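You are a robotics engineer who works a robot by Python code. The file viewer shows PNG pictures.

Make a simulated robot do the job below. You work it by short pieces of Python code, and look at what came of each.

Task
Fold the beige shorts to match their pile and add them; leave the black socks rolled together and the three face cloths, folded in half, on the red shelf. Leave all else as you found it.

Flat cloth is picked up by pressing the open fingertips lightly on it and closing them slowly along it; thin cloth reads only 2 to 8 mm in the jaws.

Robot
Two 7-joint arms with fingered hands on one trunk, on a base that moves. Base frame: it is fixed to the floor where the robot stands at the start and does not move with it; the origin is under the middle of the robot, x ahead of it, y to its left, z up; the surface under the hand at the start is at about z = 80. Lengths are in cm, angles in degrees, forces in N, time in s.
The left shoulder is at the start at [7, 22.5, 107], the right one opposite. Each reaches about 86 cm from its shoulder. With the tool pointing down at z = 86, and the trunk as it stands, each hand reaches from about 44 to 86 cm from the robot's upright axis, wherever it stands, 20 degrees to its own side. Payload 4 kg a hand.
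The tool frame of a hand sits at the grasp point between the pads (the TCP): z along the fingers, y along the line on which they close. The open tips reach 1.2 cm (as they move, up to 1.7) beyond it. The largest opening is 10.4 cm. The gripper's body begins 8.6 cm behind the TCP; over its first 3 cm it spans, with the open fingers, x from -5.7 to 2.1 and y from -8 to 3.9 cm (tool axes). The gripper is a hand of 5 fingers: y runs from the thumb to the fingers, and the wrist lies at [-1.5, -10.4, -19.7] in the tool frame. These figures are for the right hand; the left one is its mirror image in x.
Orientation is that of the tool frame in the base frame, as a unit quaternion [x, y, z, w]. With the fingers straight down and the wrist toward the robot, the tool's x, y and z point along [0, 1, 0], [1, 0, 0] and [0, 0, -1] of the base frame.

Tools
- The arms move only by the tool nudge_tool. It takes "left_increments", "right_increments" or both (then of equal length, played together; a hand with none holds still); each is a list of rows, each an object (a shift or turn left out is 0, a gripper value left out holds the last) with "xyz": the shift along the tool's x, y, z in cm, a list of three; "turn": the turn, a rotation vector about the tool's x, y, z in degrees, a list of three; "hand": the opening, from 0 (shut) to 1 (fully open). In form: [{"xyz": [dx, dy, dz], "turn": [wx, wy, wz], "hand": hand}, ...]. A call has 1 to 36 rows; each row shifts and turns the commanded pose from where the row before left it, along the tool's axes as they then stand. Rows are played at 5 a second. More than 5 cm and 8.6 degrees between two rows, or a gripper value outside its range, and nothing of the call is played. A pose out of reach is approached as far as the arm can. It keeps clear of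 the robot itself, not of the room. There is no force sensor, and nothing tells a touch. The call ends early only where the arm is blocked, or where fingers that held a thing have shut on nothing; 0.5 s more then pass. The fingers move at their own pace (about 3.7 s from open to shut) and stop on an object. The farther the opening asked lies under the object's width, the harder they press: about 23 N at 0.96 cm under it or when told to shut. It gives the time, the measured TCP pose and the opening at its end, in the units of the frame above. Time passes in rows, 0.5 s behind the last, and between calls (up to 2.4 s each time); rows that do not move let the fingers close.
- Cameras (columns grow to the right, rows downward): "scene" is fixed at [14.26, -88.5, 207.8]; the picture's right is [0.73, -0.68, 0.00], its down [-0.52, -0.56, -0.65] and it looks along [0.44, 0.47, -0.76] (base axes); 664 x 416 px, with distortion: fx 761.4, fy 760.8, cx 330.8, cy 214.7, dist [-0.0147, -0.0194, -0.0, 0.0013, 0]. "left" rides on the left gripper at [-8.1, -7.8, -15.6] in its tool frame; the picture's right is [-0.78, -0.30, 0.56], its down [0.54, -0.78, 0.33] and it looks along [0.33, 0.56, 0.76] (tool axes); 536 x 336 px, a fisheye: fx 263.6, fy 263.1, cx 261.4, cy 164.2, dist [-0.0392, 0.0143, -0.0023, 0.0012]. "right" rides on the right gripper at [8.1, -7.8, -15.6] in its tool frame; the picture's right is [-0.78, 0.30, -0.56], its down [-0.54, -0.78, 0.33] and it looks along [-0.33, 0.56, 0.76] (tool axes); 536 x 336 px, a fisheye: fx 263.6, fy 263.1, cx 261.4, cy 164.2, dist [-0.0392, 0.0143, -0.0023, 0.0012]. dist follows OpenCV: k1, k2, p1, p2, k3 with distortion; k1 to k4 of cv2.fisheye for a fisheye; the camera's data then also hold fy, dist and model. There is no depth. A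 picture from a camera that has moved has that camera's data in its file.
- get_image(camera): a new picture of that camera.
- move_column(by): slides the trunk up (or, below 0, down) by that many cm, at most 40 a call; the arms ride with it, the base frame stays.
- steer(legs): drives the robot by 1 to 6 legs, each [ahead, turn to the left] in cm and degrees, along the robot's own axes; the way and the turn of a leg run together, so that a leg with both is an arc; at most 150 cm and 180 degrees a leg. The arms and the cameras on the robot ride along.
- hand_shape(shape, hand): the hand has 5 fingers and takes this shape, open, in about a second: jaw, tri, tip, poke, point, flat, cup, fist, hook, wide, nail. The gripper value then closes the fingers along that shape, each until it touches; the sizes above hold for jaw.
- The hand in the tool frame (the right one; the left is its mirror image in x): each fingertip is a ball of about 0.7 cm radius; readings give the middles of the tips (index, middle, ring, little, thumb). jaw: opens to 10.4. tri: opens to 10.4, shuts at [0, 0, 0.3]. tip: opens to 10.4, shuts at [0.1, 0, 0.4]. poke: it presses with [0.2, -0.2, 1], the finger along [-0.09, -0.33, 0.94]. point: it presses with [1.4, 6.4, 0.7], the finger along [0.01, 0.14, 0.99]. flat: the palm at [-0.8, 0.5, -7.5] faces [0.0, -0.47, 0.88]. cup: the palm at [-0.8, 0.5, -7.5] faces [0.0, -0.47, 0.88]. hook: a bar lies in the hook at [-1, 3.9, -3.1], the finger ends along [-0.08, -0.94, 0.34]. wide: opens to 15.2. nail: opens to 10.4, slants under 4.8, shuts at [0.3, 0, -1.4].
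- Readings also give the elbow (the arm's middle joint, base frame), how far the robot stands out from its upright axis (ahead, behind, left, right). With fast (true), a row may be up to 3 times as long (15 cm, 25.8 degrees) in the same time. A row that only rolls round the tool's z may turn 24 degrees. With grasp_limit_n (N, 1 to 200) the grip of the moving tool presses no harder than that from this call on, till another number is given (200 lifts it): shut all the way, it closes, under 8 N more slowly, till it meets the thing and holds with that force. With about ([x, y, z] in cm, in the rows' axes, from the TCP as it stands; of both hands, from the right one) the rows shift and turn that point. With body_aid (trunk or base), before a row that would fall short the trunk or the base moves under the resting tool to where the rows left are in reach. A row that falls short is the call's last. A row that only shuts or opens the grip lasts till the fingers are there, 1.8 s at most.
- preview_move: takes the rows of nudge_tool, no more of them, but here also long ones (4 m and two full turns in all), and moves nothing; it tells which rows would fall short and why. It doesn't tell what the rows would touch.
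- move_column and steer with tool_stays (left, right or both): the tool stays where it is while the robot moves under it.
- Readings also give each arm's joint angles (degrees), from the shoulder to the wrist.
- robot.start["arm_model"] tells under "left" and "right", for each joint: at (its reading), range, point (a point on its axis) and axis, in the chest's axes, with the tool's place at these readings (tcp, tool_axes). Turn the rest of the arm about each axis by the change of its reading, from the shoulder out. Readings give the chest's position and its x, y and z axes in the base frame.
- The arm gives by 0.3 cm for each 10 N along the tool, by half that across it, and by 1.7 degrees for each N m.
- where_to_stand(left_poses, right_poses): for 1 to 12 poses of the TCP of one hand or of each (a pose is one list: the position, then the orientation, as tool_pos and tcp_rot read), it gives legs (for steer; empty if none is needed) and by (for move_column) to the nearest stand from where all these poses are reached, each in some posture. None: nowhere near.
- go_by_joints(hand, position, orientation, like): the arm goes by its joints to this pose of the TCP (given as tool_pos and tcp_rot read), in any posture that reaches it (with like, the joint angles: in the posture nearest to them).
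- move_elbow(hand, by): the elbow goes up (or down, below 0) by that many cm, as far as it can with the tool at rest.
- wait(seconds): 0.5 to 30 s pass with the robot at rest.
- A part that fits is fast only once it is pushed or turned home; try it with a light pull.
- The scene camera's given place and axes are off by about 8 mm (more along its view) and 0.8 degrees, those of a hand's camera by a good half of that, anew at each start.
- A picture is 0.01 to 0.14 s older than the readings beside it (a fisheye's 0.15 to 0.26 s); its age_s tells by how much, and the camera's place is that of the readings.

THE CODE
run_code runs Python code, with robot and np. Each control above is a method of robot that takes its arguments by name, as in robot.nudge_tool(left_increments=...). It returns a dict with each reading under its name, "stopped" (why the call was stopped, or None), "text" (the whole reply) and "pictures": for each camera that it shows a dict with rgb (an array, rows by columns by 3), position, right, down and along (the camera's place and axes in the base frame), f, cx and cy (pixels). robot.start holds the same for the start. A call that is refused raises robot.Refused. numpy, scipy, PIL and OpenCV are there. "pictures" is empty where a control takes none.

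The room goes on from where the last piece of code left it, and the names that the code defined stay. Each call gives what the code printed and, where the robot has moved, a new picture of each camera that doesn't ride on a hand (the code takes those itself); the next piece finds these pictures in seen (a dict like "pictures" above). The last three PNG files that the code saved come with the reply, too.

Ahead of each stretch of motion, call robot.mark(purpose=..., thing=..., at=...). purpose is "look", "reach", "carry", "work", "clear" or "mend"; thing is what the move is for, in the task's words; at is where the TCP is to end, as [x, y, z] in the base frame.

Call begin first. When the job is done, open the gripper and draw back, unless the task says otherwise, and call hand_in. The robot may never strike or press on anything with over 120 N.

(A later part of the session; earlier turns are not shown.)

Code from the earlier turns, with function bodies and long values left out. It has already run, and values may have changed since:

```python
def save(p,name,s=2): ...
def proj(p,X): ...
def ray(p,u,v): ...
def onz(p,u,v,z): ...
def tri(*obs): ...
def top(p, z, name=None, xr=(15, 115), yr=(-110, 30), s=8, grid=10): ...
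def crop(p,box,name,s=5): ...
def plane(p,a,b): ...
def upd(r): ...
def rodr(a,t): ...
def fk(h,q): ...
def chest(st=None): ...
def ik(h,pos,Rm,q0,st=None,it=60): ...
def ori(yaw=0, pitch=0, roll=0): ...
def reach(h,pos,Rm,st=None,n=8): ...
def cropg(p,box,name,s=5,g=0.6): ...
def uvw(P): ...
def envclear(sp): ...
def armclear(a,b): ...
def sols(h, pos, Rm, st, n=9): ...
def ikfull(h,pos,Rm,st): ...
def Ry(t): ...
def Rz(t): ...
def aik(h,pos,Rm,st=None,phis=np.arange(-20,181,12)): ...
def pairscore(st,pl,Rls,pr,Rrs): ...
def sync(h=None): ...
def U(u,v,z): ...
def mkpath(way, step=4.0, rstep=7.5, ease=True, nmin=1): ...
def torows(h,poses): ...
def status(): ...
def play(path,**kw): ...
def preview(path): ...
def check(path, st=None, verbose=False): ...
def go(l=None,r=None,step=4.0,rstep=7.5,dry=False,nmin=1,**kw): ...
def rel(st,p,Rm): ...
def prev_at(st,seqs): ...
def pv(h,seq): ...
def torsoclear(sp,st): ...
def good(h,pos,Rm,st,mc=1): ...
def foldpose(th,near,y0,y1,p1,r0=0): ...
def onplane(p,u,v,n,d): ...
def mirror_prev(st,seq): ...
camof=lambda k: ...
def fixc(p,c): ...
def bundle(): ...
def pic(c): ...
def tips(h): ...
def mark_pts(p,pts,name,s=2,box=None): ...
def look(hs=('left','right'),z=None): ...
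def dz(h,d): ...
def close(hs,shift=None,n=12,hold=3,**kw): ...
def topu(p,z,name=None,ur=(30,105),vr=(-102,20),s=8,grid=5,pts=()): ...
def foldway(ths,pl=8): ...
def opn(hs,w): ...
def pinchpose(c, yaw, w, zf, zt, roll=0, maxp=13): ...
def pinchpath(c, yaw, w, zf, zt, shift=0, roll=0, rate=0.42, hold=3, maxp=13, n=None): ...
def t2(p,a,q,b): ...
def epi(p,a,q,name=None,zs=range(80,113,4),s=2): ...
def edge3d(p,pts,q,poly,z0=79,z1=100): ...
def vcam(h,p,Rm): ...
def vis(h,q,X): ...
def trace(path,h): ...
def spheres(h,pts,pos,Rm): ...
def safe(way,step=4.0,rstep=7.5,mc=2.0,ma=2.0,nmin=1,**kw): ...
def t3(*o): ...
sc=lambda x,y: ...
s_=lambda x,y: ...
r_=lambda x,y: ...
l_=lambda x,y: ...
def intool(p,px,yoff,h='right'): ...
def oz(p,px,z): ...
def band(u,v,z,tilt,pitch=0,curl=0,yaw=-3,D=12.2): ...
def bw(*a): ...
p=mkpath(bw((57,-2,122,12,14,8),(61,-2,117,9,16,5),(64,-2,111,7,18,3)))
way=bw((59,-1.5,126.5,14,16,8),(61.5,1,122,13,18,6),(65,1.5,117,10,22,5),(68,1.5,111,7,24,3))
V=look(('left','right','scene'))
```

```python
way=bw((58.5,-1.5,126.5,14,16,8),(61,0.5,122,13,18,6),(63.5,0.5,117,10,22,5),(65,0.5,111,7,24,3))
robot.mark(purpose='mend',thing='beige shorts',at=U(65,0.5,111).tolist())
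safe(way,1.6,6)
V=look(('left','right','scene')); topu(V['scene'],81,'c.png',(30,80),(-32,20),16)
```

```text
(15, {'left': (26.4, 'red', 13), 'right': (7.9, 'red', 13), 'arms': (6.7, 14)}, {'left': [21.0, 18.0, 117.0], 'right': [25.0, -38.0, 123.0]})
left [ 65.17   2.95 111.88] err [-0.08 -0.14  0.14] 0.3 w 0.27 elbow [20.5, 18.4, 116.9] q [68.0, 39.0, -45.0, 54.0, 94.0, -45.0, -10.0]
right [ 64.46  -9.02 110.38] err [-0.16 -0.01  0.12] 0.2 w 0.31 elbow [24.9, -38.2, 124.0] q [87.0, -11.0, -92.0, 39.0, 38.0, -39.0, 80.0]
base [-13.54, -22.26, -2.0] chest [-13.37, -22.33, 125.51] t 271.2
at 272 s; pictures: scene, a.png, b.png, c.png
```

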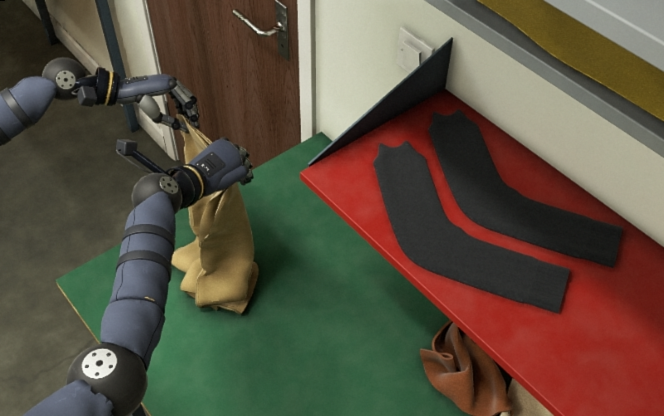

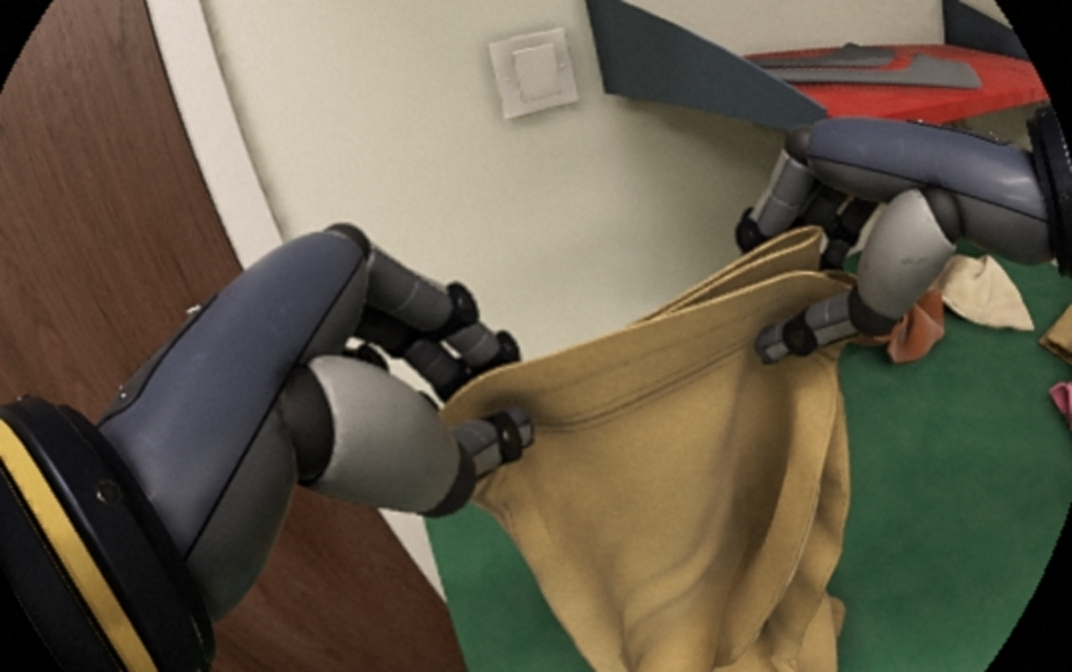

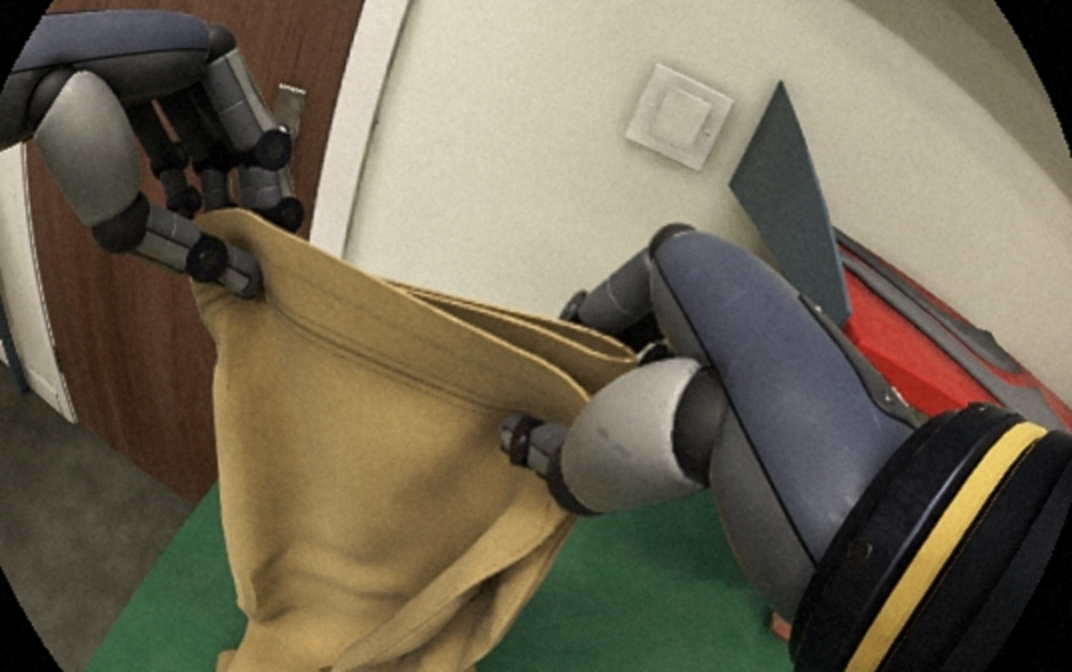

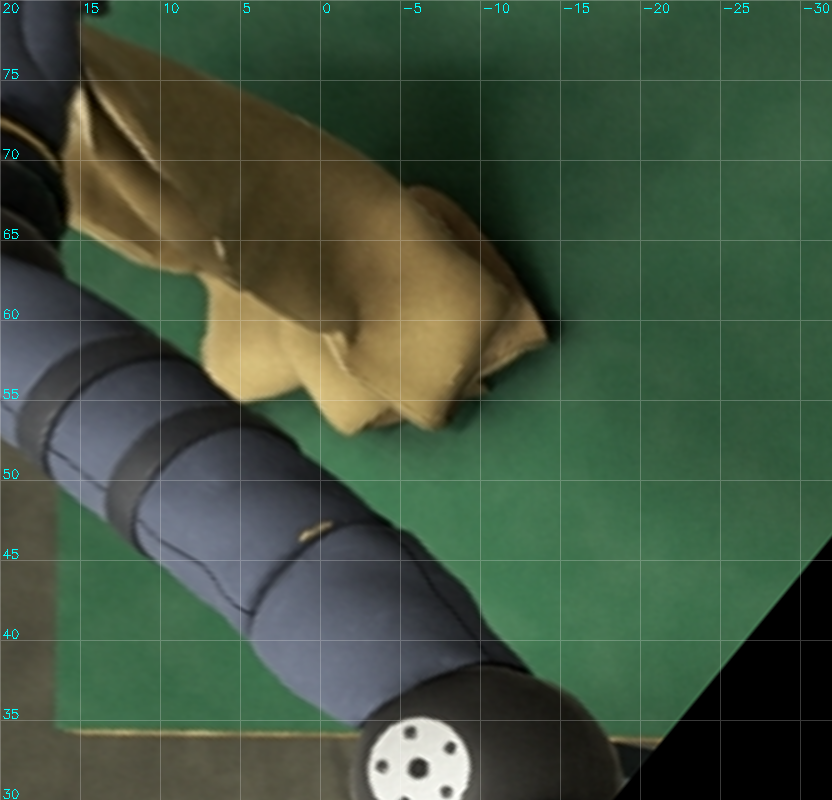

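```python
robot.mark(purpose='mend',thing='beige shorts',at=U(62,-3,127.5).tolist())
way=bw((63,-1,120,10,35,6),(62,-3,127.5,13,55,6))
safe(way,2.0,6)
r=upd(robot.wait(seconds=2))
V=look(('left','right','scene'))
```

```text
(11, {'left': (26.2, 'red', 2), 'right': (7.9, 'red', 0), 'arms': (6.8, 0)}, {'left': [19.0, 21.0, 118.0], 'right': [26.0, -46.0, 127.0]})
left [ 61.96  -0.46 129.01] err [-0.1  -0.1   0.14] 0.3 w 0.27 elbow [19.0, 20.9, 118.5] q [70.0, 44.0, -38.0, 74.0, 94.0, -37.0, -21.0]
right [ 61.36 -12.28 126.31] err [-0.08 -0.05  0.18] 0.3 w 0.27 elbow [25.7, -46.5, 126.6] q [92.0, 4.0, -89.0, 72.0, -4.0, -55.0, 108.0]
base [-13.54, -22.26, -2.0] chest [-13.35, -22.32, 125.58] t 275.0
at 278 s; pictures: scene, a.png, b.png, c.png
```

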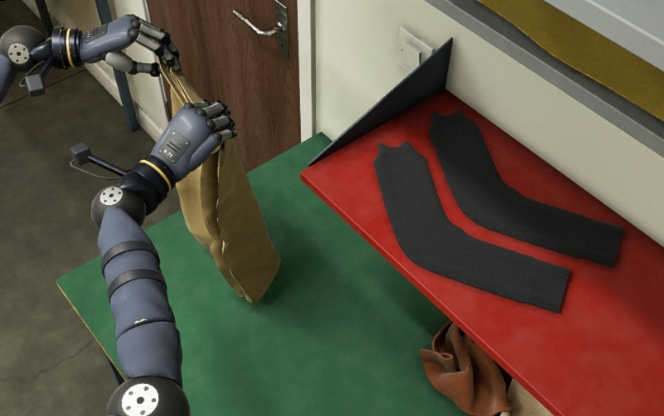

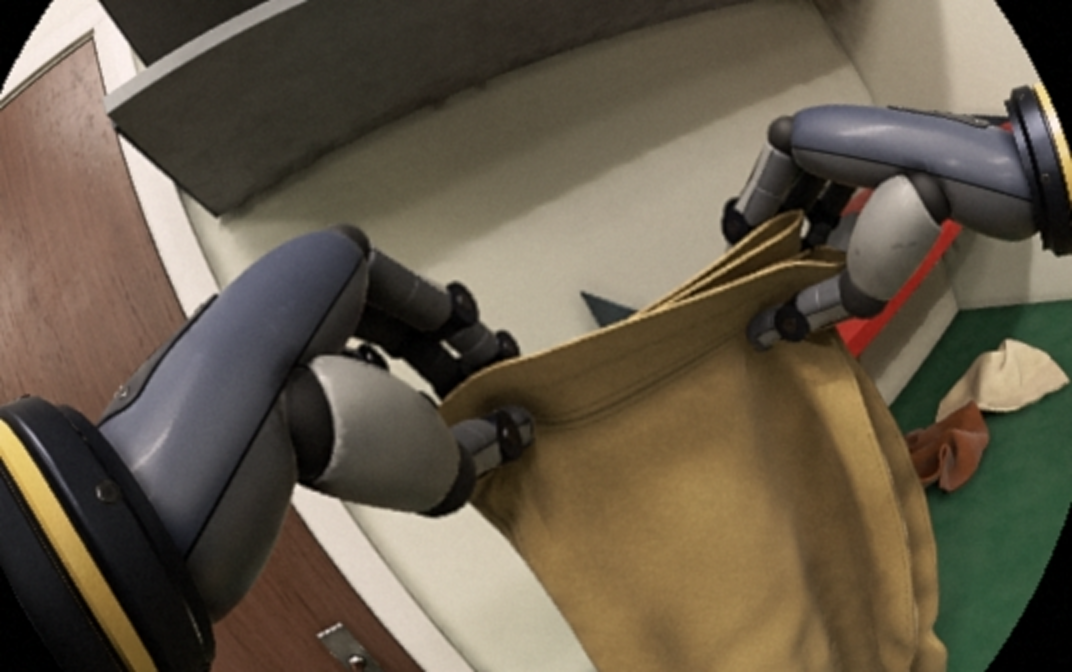

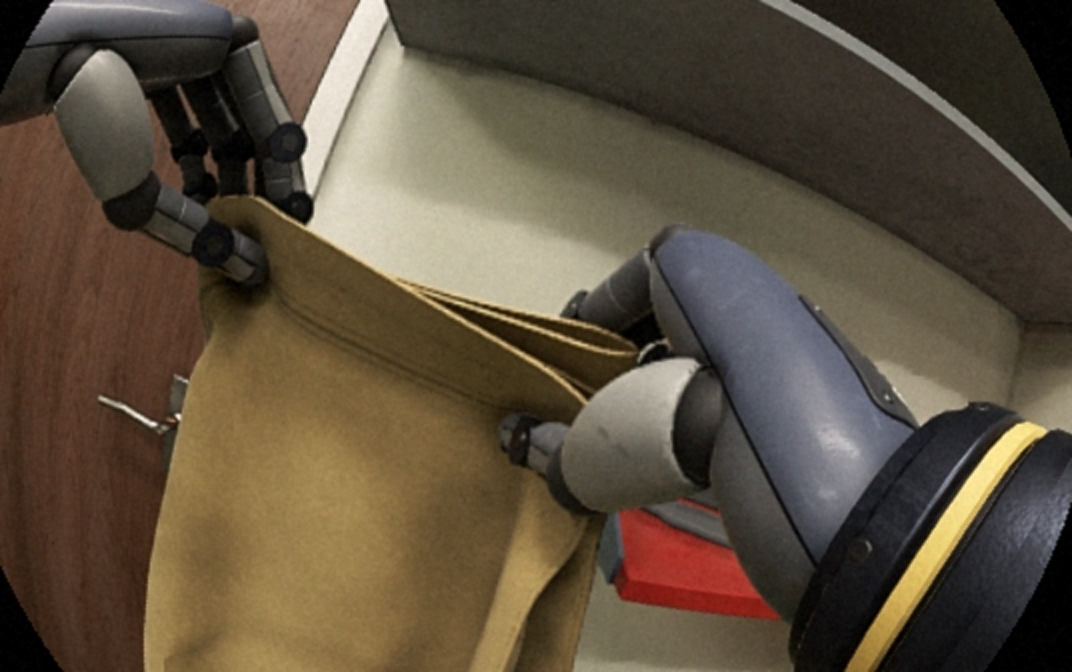

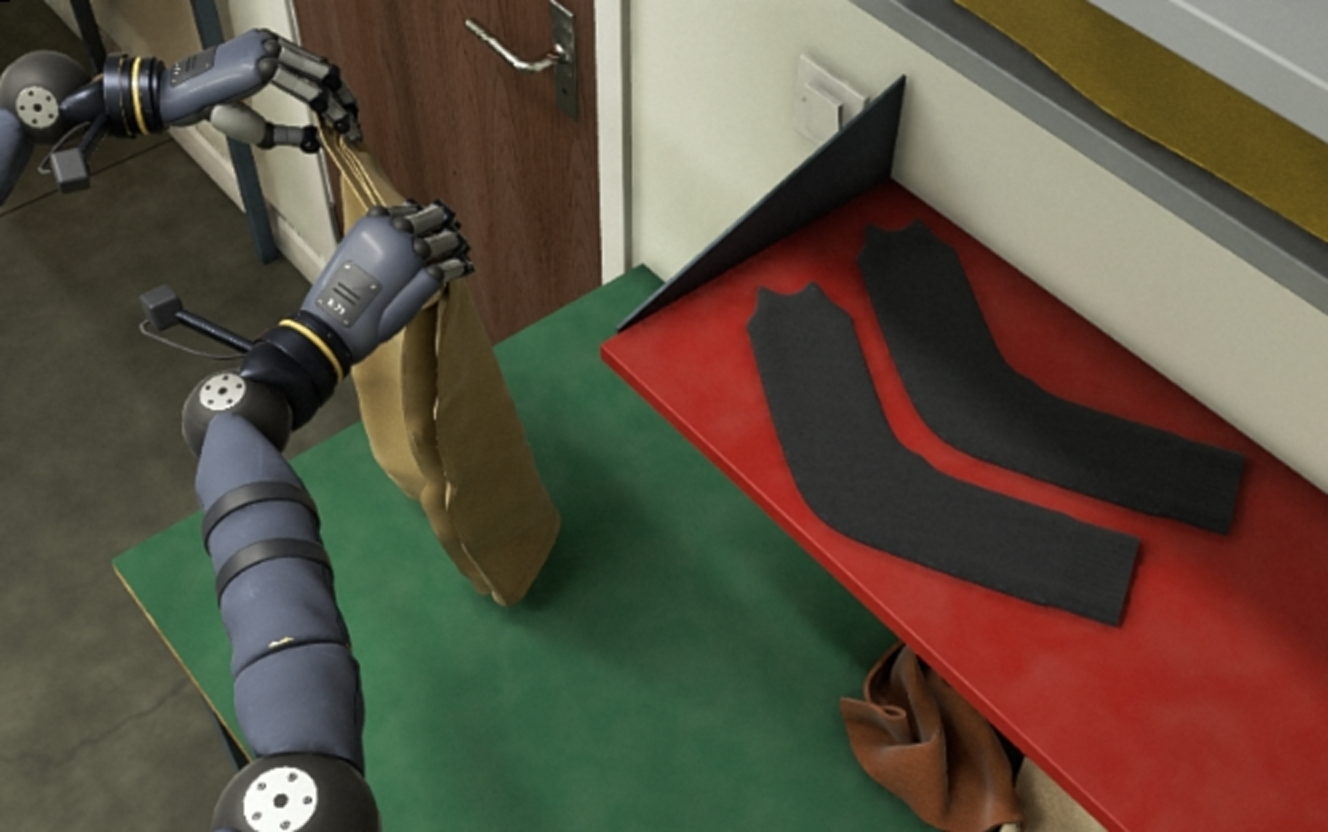

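```python
for a in [(58,-3,127.5,13,0,40,-3,11.4),(56,-3,127.5,13,-10,40,-3,11.4),(56,-3,127.5,13,-20,35,-3,11.4)]:
    p=mkpath(bw(a),2.5,6); print(a,check(p))
```

```text
(58, -3, 127.5, 13, 0, 40, -3, 11.4) (12, {'left': (25.6, 'red', 11), 'right': (10.2, 'sideshelf', 4), 'arms': (8.4, 0), 'left_unreach': (12.3, 9), 'right_unreach': (0.4, 11)}, {'left': [25.0, 5.0, 137.0], 'right': [23.0, -36.0, 134.0]})
(56, -3, 127.5, 13, -10, 40, -3, 11.4) (14, {'left': (25.7, 'red', 13), 'right': (10.0, 'sideshelf', 4), 'arms': (8.3, 0), 'left_unreach': (9.4, 13), 'right_unreach': (7.5, 13)}, {'left': [25.0, 6.0, 137.0], 'right': [22.0, -32.0, 135.0]})
(56, -3, 127.5, 13, -20, 35, -3, 11.4) (15, {'left': (19.4, 'upper', 14), 'right': (10.3, 'sideshelf', 4), 'arms': (7.7, 13), 'left_unreach': (25.2, 14), 'right_unreach': (4.5, 14)}, {'left': [22.0, -6.0, 143.0], 'right': [25.0, -41.0, 133.0]})
at 278 s; pictures: none, as the robot has not moved
```

```python
for st in [(-13.54,-22.26,-2.0,125.5),(-13.54,-22.26,-2.0,137),(-3,-22.6,-2,125.5),(-3,-22.6,-2,135),(-3,-22.6,-2,145)]:
  for a in [(60,-3,127.5,13,10,35,-3,11.4),(60,-3,127.5,13,0,30,-3,11.4),(60,-3,127.5,13,-15,25,-3,11.4),(60,-3,127.5,13,-30,10,-3,11.4)]:
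    p=mkpath(bw(a),2.5,6); c=check(p,st=st); print(st,a[4:6],{k:v for k,v in c[1].items()},c[2])
```

```text
(-13.54, -22.26, -2.0, 125.5) (10, 35) {'left': (26.0, 'red', 9), 'right': (10.6, 'sideshelf', 3), 'arms': (8.4, 0), 'left_unreach': (6.6, 9)} {'left': [25.0, 5.0, 137.0], 'right': [25.0, -41.0, 133.0]}
(-13.54, -22.26, -2.0, 125.5) (0, 30) {'left': (25.9, 'red', 11), 'right': (10.8, 'sideshelf', 3), 'arms': (8.2, 0), 'left_unreach': (8.6, 9), 'right_unreach': (0.8, 11)} {'left': [25.0, 4.0, 137.0], 'right': [24.0, -36.0, 134.0]}
(-13.54, -22.26, -2.0, 125.5) (-15, 25) {'left': (21.1, 'upper', 13), 'right': (11.1, 'sideshelf', 3), 'arms': (5.6, 13), 'left_unreach': (17.5, 13), 'right_unreach': (6.6, 13)} {'left': [25.0, -0.0, 138.0], 'right': [24.0, -40.0, 133.0]}
(-13.54, -22.26, -2.0, 125.5) (-30, 10) {'left': (20.3, 'upper', 15), 'right': (5.9, 'sideshelf', 15), 'arms': (4.7, 15), 'left_unreach': (16.6, 15), 'right_unreach': (18.2, 15)} {'left': [25.0, -0.0, 138.0], 'right': [20.0, -53.0, 142.0]}
(-13.54, -22.26, -2.0, 137) (10, 35) {'left': (26.0, 'red', 9), 'right': (10.5, 'sideshelf', 3), 'arms': (8.4, 0), 'left_unreach': (0.7, 9)} {'left': [26.0, 6.0, 142.0], 'right': [25.0, -44.0, 141.0]}
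(-13.54, -22.26, -2.0, 137) (0, 30) {'left': (25.9, 'red', 11), 'right': (10.6, 'sideshelf', 4), 'arms': (8.2, 0), 'left_unreach': (6.7, 11)} {'left': [26.0, 3.0, 144.0], 'right': [25.0, -40.0, 140.0]}
(-13.54, -22.26, -2.0, 137) (-15, 25) {'left': (24.8, 'upper', 13), 'right': (10.9, 'sideshelf', 3), 'arms': (8.0, 0), 'left_unreach': (9.4, 12), 'right_unreach': (2.9, 13)} {'left': [27.0, 3.0, 143.0], 'right': [25.0, -39.0, 139.0]}
(-13.54, -22.26, -2.0, 137) (-30, 10) {'left': (21.7, 'upper', 15), 'right': (11.4, 'sideshelf', 3), 'arms': (7.7, 0), 'right_unreach': (18.0, 15), 'left_unreach': (10.0, 14)} {'left': [27.0, 2.0, 144.0], 'right': [23.0, -32.0, 138.0]}
(-3, -22.6, -2, 125.5) (10, 35) {'left': (26.0, 'red', 9), 'right': (8.3, 'sideshelf', 5), 'arms': (8.4, 0)} {'left': [32.0, 18.0, 129.0], 'right': [34.0, -52.0, 134.0]}
(-3, -22.6, -2, 125.5) (0, 30) {'left': (25.9, 'red', 11), 'right': (8.7, 'sideshelf', 5), 'arms': (8.2, 0)} {'left': [33.0, 17.0, 130.0], 'right': [35.0, -50.0, 133.0]}
(-3, -22.6, -2, 125.5) (-15, 25) {'left': (24.8, 'upper', 13), 'right': (9.1, 'sideshelf', 5), 'arms': (8.0, 0)} {'left': [34.0, 14.0, 132.0], 'right': [36.0, -45.0, 132.0]}
(-3, -22.6, -2, 125.5) (-30, 10) {'left': (21.7, 'upper', 15), 'right': (10.1, 'sideshelf', 3), 'arms': (7.7, 0)} {'left': [34.0, 13.0, 133.0], 'right': [34.0, -37.0, 134.0]}
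(-3, -22.6, -2, 135) (10, 35) {'left': (26.0, 'red', 9), 'right': (8.1, 'sideshelf', 5), 'arms': (8.4, 0)} {'left': [31.0, 20.0, 133.0], 'right': [34.0, -52.0, 143.0]}
(-3, -22.6, -2, 135) (0, 30) {'left': (25.9, 'red', 11), 'right': (8.3, 'sideshelf', 6), 'arms': (8.2, 0)} {'left': [31.0, 19.0, 133.0], 'right': [35.0, -52.0, 140.0]}
(-3, -22.6, -2, 135) (-15, 25) {'left': (24.8, 'upper', 13), 'right': (8.6, 'sideshelf', 6), 'arms': (8.0, 0)} {'left': [33.0, 17.0, 135.0], 'right': [36.0, -48.0, 138.0]}
(-3, -22.6, -2, 135) (-30, 10) {'left': (21.7, 'upper', 15), 'right': (9.6, 'sideshelf', 5), 'arms': (7.7, 0)} {'left': [33.0, 16.0, 136.0], 'right': [36.0, -42.0, 138.0]}
(-3, -22.6, -2, 145) (10, 35) {'left': (26.0, 'red', 9), 'right': (8.6, 'sideshelf', 5), 'arms': (8.4, 0)} {'left': [29.0, 21.0, 138.0], 'right': [35.0, -49.0, 155.0]}
(-3, -22.6, -2, 145) (0, 30) {'left': (25.9, 'red', 11), 'right': (8.7, 'sideshelf', 5), 'arms': (8.2, 0)} {'left': [29.0, 21.0, 139.0], 'right': [35.0, -50.0, 151.0]}
(-3, -22.6, -2, 145) (-15, 25) {'left': (24.8, 'upper', 13), 'right': (8.8, 'sideshelf', 6), 'arms': (8.0, 0)} {'left': [31.0, 19.0, 140.0], 'right': [36.0, -49.0, 146.0]}
(-3, -22.6, -2, 145) (-30, 10) {'left': (21.7, 'upper', 15), 'right': (9.6, 'sideshelf', 6), 'arms': (7.7, 0)} {'left': [32.0, 18.0, 140.0], 'right': [36.0, -44.0, 143.0]}
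at 278 s; pictures: none, as the robot has not moved
```

```python
robot.mark(purpose='mend',thing='beige shorts',at=U(61,-3,128).tolist())
r=upd(robot.steer(legs=[[10,0]],tool_stays='both')); print(r['stopped']); sync(); status()
safe(bw((61,-3,128,13,-20,24,-3,11.7)),2.5,6)
r=upd(robot.wait(seconds=1))
V=look(('left','right','scene'))
```

```text
None
left [ 61.79  -0.32 128.99] err [0. 0. 0.] 0.0 w 0.27 elbow [21.1, 27.1, 118.6] q [61.0, 61.0, -36.0, 100.0, 88.0, -31.0, -2.0]
right [ 61.22 -12.11 126.32] err [0. 0. 0.] 0.0 w 0.27 elbow [35.4, -49.6, 126.8] q [92.0, 8.0, -89.0, 96.0, -3.0, -74.0, 106.0]
base [-3.57, -22.71, -2.4] chest [-3.5, -22.71, 125.57] t 281.3
(14, {'left': (23.6, 'upper', 13), 'right': (9.1, 'sideshelf', 4), 'arms': (8.0, 0)}, {'left': [35.0, 9.0, 135.0], 'right': [34.0, -41.0, 133.0]})
left [ 61.1   -0.56 129.28] err [ 0.05 -0.01 -0.04] 0.3 w 0.27 elbow [34.6, 8.8, 135.0] q [106.0, 22.0, -57.0, 20.0, 91.0, -109.0, 4.0]
right [ 60.51 -11.99 126.63] err [ 0.05 -0.06 -0.05] 0.2 w 0.23 elbow [34.3, -40.9, 133.4] q [103.0, -7.0, -69.0, 29.0, 102.0, -78.0, 25.0]
base [-3.58, -22.71, -2.4] chest [-3.45, -22.75, 125.33] t 285.0
at 286 s; pictures: scene, a.png, b.png, c.png
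```

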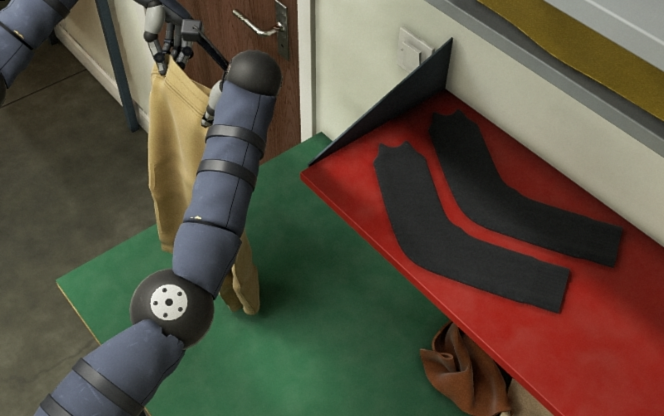

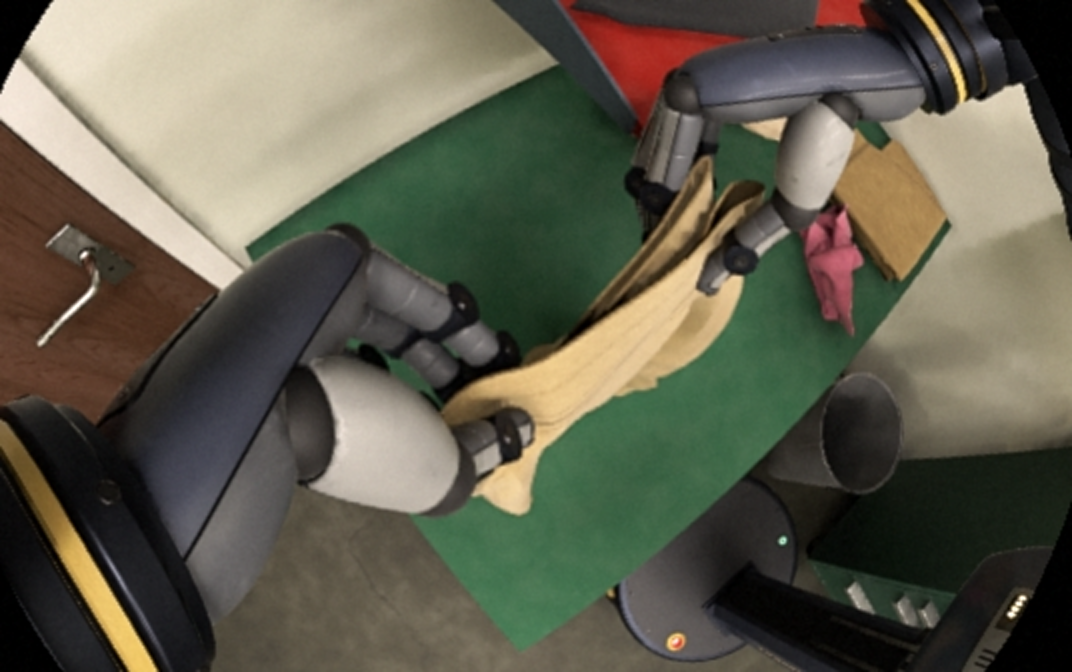

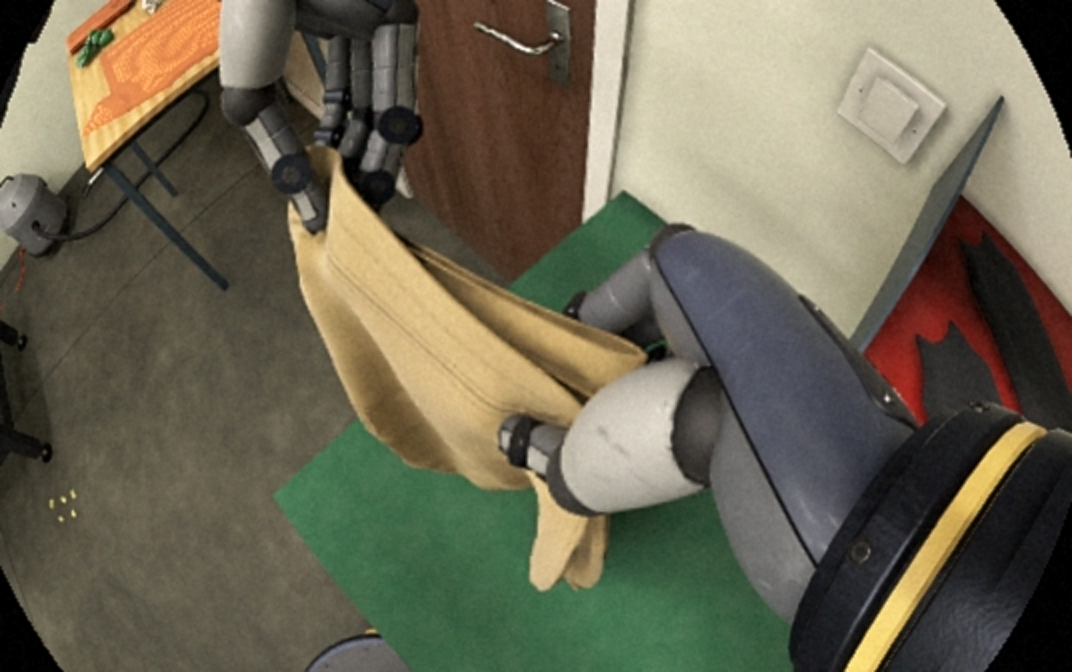

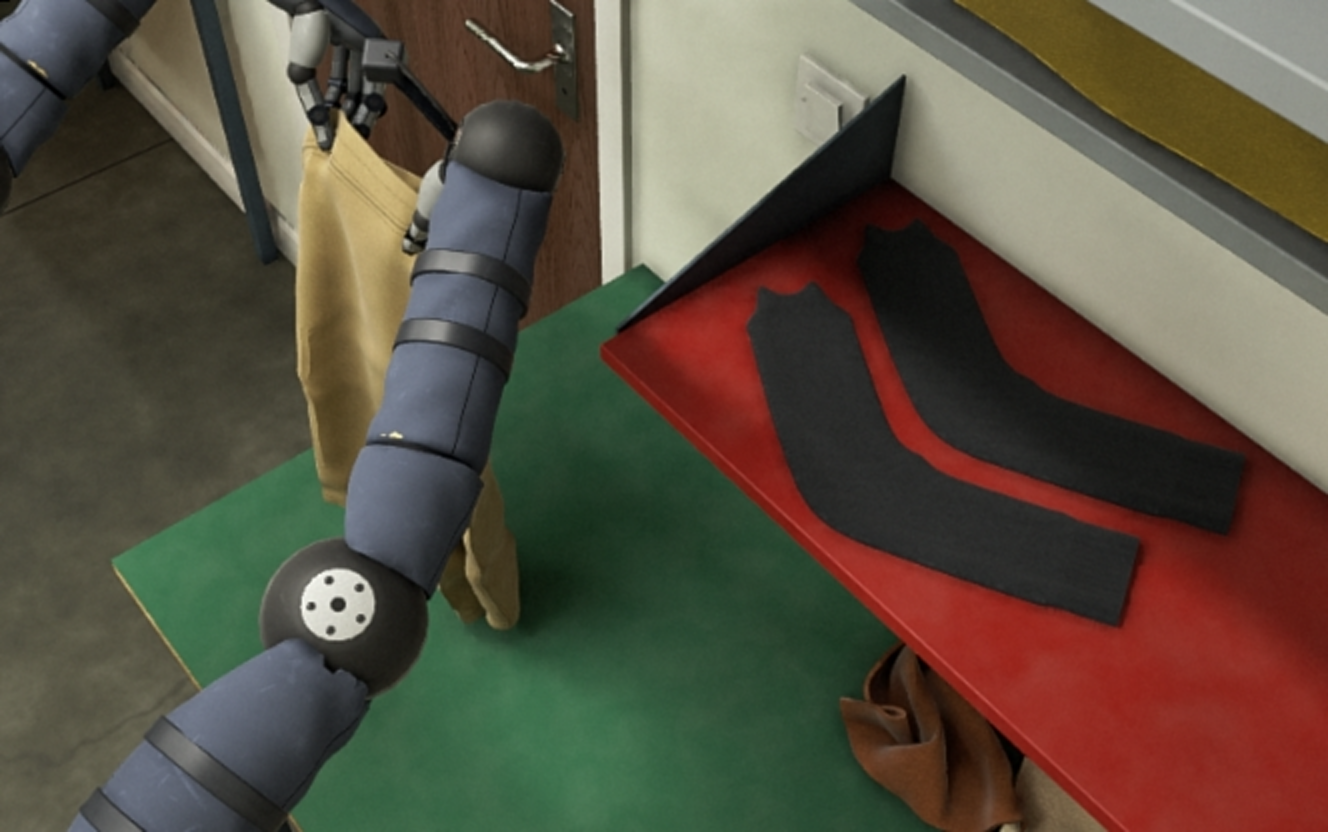

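```python
L_,R_,Sn=V['left'],V['right'],V['scene']
for n,px in dict(A=(540,588),B=(585,587),a2=(535,490),mid=(490,488),l1=(455,472),l2=(410,462),l3=(365,425)).items(): print(n,oz(R_,px,84),oz(R_,px,100))
for px in [(500,628),(468,622),(325,500),(345,503)]: print('S',oz(Sn,px,84),oz(Sn,px,88))
cropg(R_,(140,150,320,310),'a.png',6,0.8)
```

```text
A [ 54.3 -15.6  84. ] [ 55.5 -14.8 100. ]
B [ 57.9 -19.1  84. ] [ 58.2 -17.5 100. ]
a2 [62.1 -6.9 84. ] [ 61.3  -8.4 100. ]
mid [58.6 -3.  84. ] [ 58.7  -5.5 100. ]
l1 [56.9  1.2 84. ] [ 57.4  -2.4 100. ]
l2 [53.7  5.9 84. ] [ 55.    1.1 100. ]
l3 [52.4 13.5 84. ] [ 54.1   6.7 100. ]
S [ 59.1 -17.1  84. ] [ 57.8 -19.4  88. ]
S [ 57.2 -14.6  84. ] [ 56. -17.  88.]
S [54.5  6.9 84. ] [53.4  3.8 88. ]
S [55.9  5.2 84. ] [54.7  2.2 88. ]
at 286 s; pictures: a.png
```

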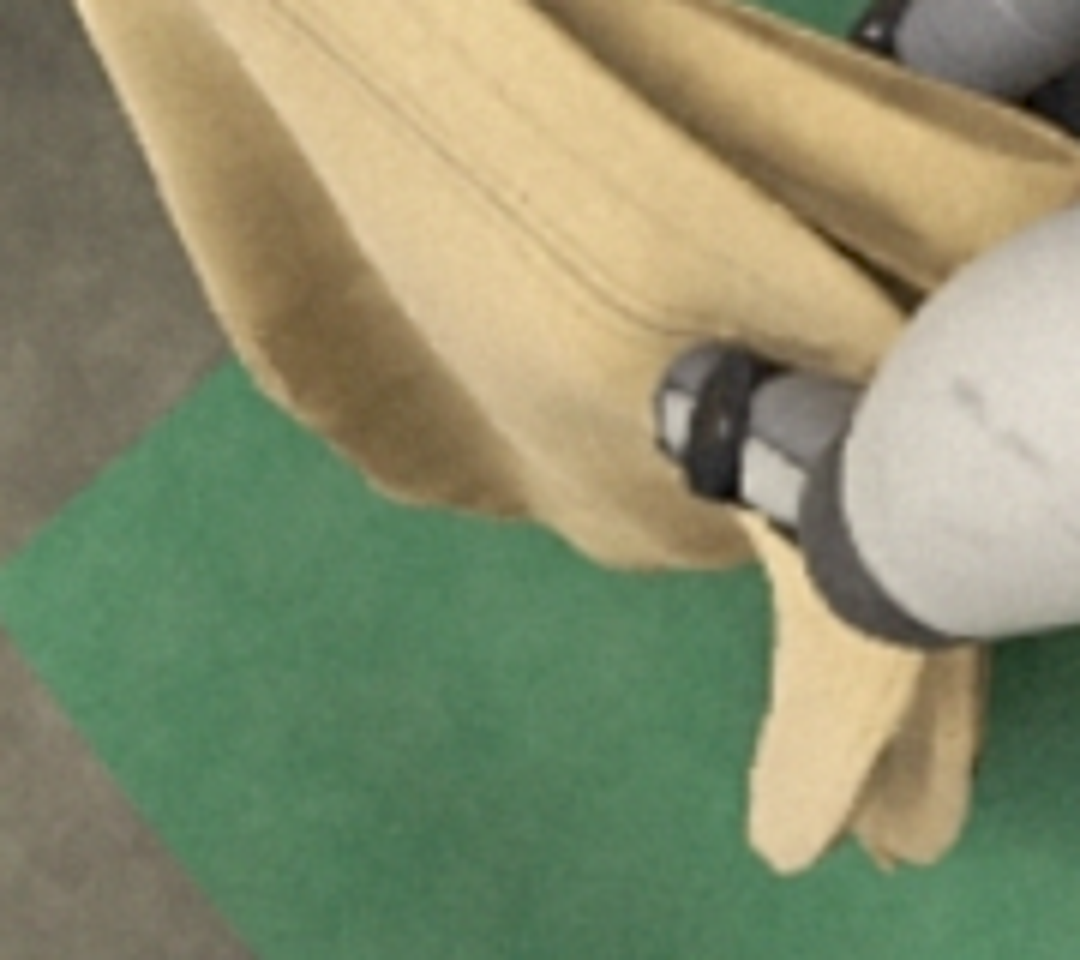

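```python
way=bw((59,-2,124.3,13,-20,24,-3,11.7),(53,-0.3,122,12,-16,22,-3,11.8),(46,0,118,10,-8,18,-3,11.9))
robot.mark(purpose='work',thing='beige shorts',at=U(46,0,118).tolist())
safe(way,1.8,6)
V=look(('left','right','scene')); topu(V['scene'],81,'c.png',(25,75),(-32,20),16)
```

```text
(12, {'left': (24.0, 'upper', 0), 'right': (9.8, 'sideshelf', 10), 'arms': (10.9, 0)}, {'left': [19.0, 29.0, 122.0], 'right': [35.0, -51.0, 131.0]})
left [ 46.32   3.32 119.07] err [ 0.08 -0.08  0.04] 0.4 w 0.27 elbow [18.9, 29.0, 122.3] q [70.0, 68.0, -44.0, 101.0, 105.0, -84.0, 29.0]
right [ 45.7   -8.32 116.86] err [ 0.07 -0.02 -0.11] 0.2 w 0.23 elbow [34.4, -51.1, 132.5] q [102.0, 11.0, -88.0, 96.0, 77.0, -61.0, 84.0]
base [-3.58, -22.71, -2.4] chest [-3.43, -22.75, 125.57] t 289.4
at 290 s; pictures: scene, a.png, b.png, c.png
```

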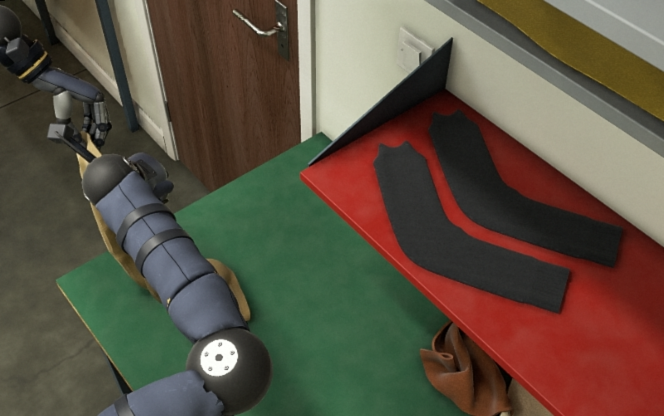

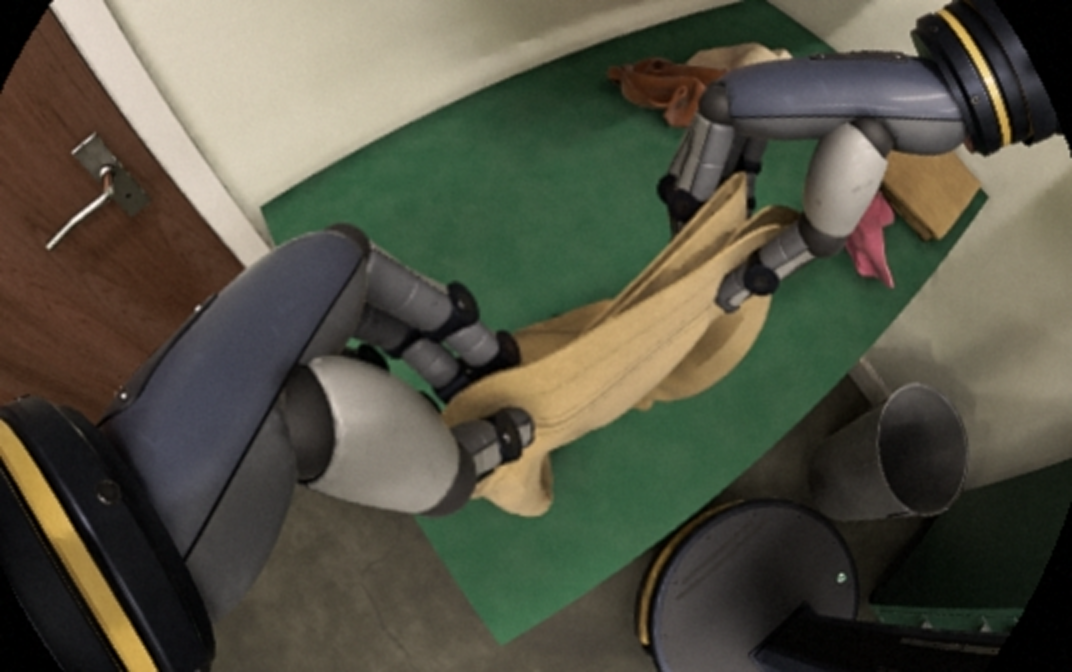

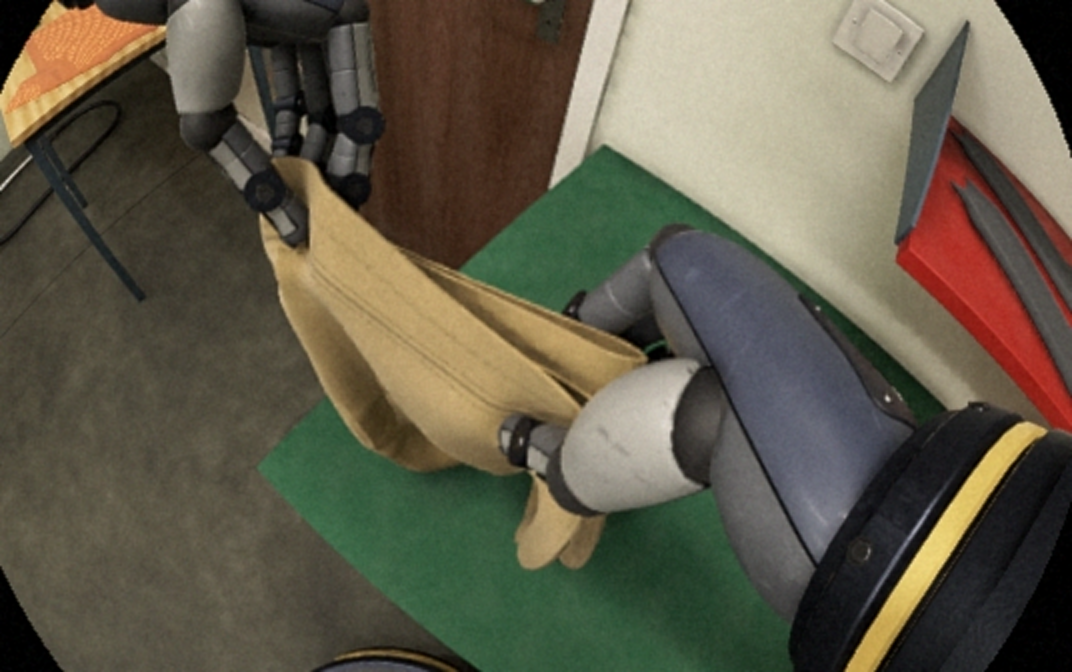

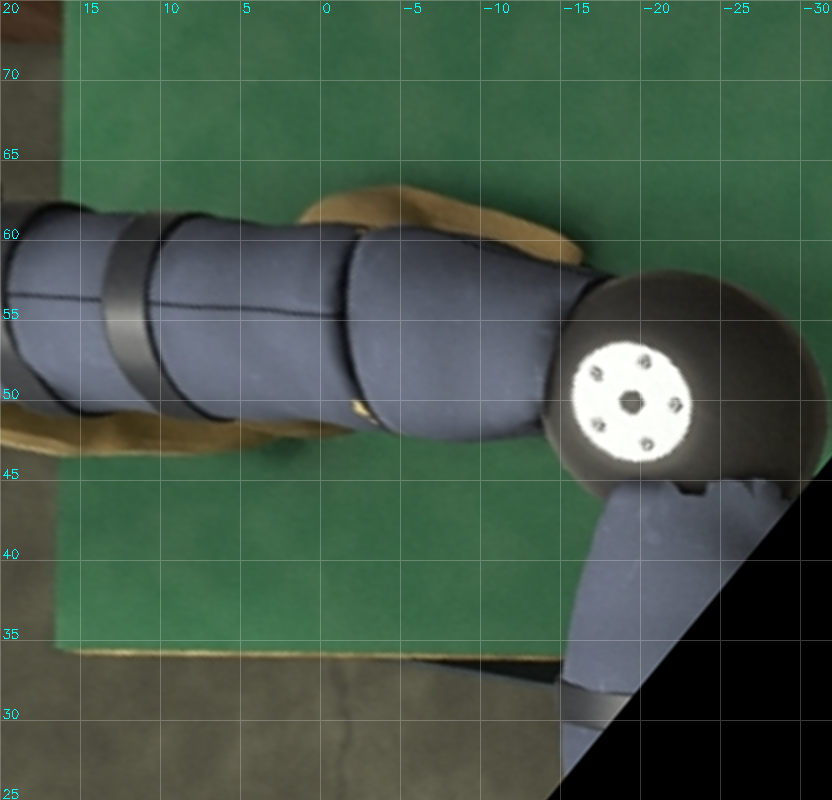

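```python
way=bw((38,0,112.5,7,20,4))
safe(way,1.8,6)
V=look(('left','right','scene')); topu(V['scene'],81,'c.png',(25,75),(-32,20),16)
```

```text
(7, {'left': (32.4, 'red', 0), 'right': (9.7, 'sideshelf', 0), 'arms': (7.0, 6)}, {'left': [-2.0, 31.0, 133.0], 'right': [34.0, -42.0, 135.0]})
left [ 38.25   4.03 113.2 ] err [-0.01  0.01 -0.04] 0.6 w 0.27 elbow [-2.0, 31.2, 132.1] q [55.0, 111.0, -63.0, 137.0, 108.0, -15.0, 15.0]
right [ 37.68  -8.02 111.74] err [ 0.05  0.05 -0.02] 0.2 w 0.23 elbow [34.7, -42.8, 132.9] q [104.0, -4.0, -99.0, 121.0, 39.0, -93.0, 131.0]
base [-3.57, -22.71, -2.4] chest [-3.48, -22.72, 125.54] t 291.9
at 292 s; pictures: scene, a.png, b.png, c.png
```

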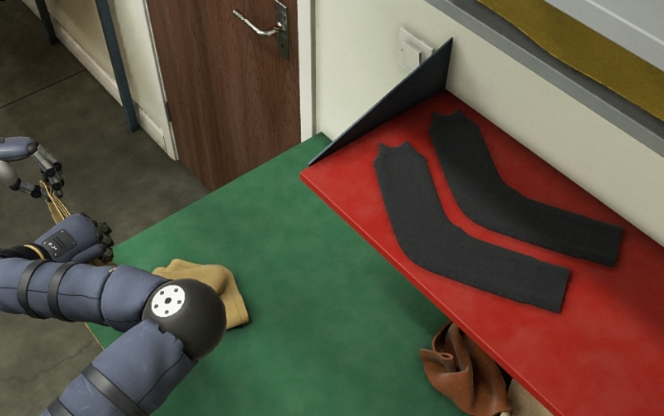

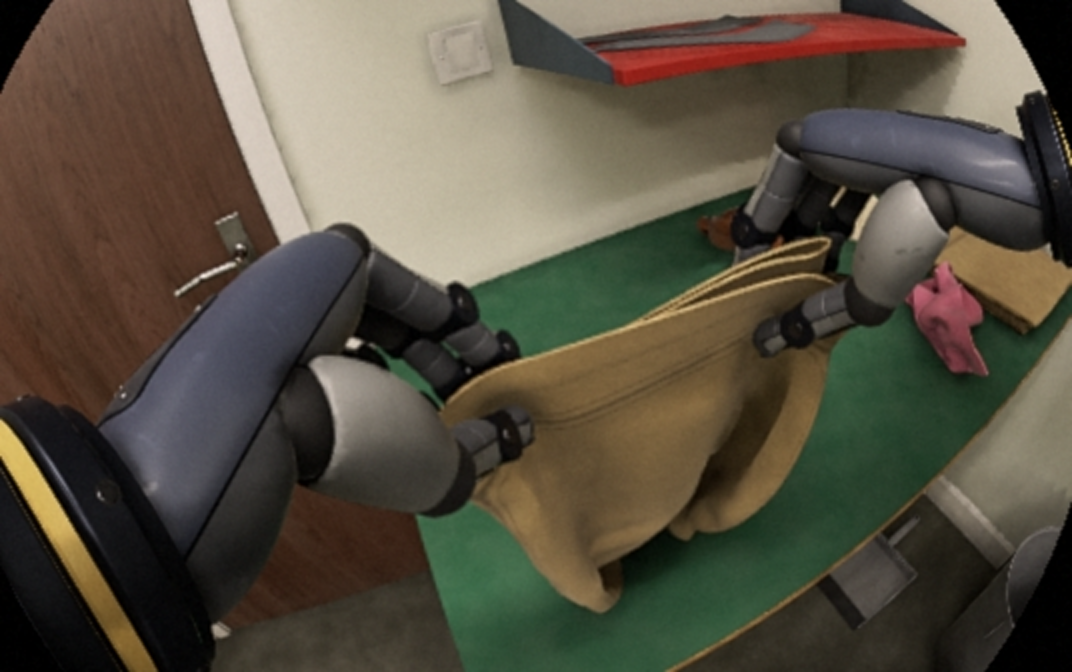

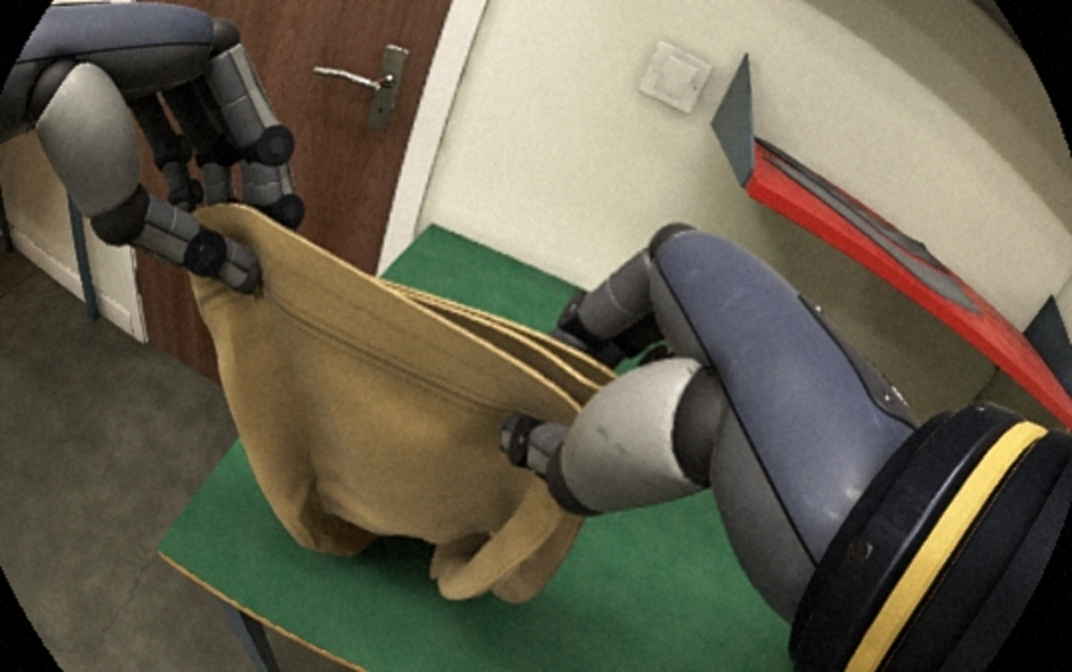

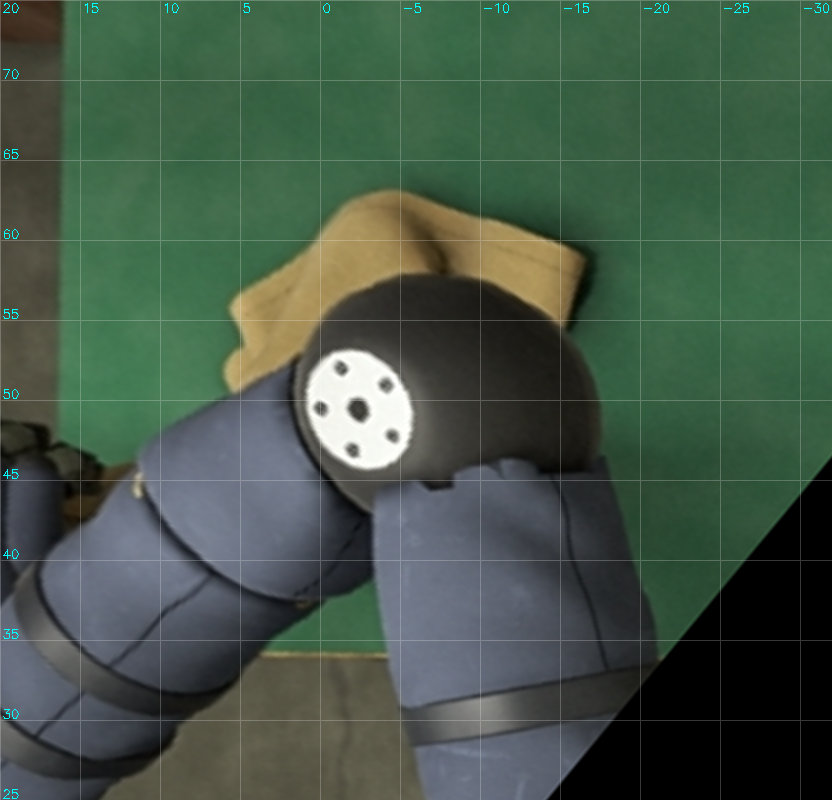

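```python
robot.mark(purpose='work',thing='beige shorts',at=U(30,0,112.5).tolist())
r=upd(robot.steer(legs=[[-8,0]])); print(r['stopped']); sync(); status()
V=look(('left','right','scene')); topu(V['scene'],81,'c.png',(25,75),(-32,20),16)
```

```text
None
left [ 30.39   4.36 113.2 ] err [0. 0. 0.] 0.0 w 0.27 elbow [-10.0, 31.5, 132.1] q [55.0, 111.0, -62.0, 137.0, 108.0, -15.0, 15.0]
right [ 29.76  -7.68 111.64] err [0. 0. 0.] 0.0 w 0.23 elbow [26.7, -42.4, 132.9] q [104.0, -4.0, -99.0, 121.0, 39.0, -93.0, 131.0]
base [-11.59, -22.29, -2.5] chest [-11.32, -22.39, 125.54] t 293.8
at 295 s; pictures: scene, a.png, b.png, c.png
```

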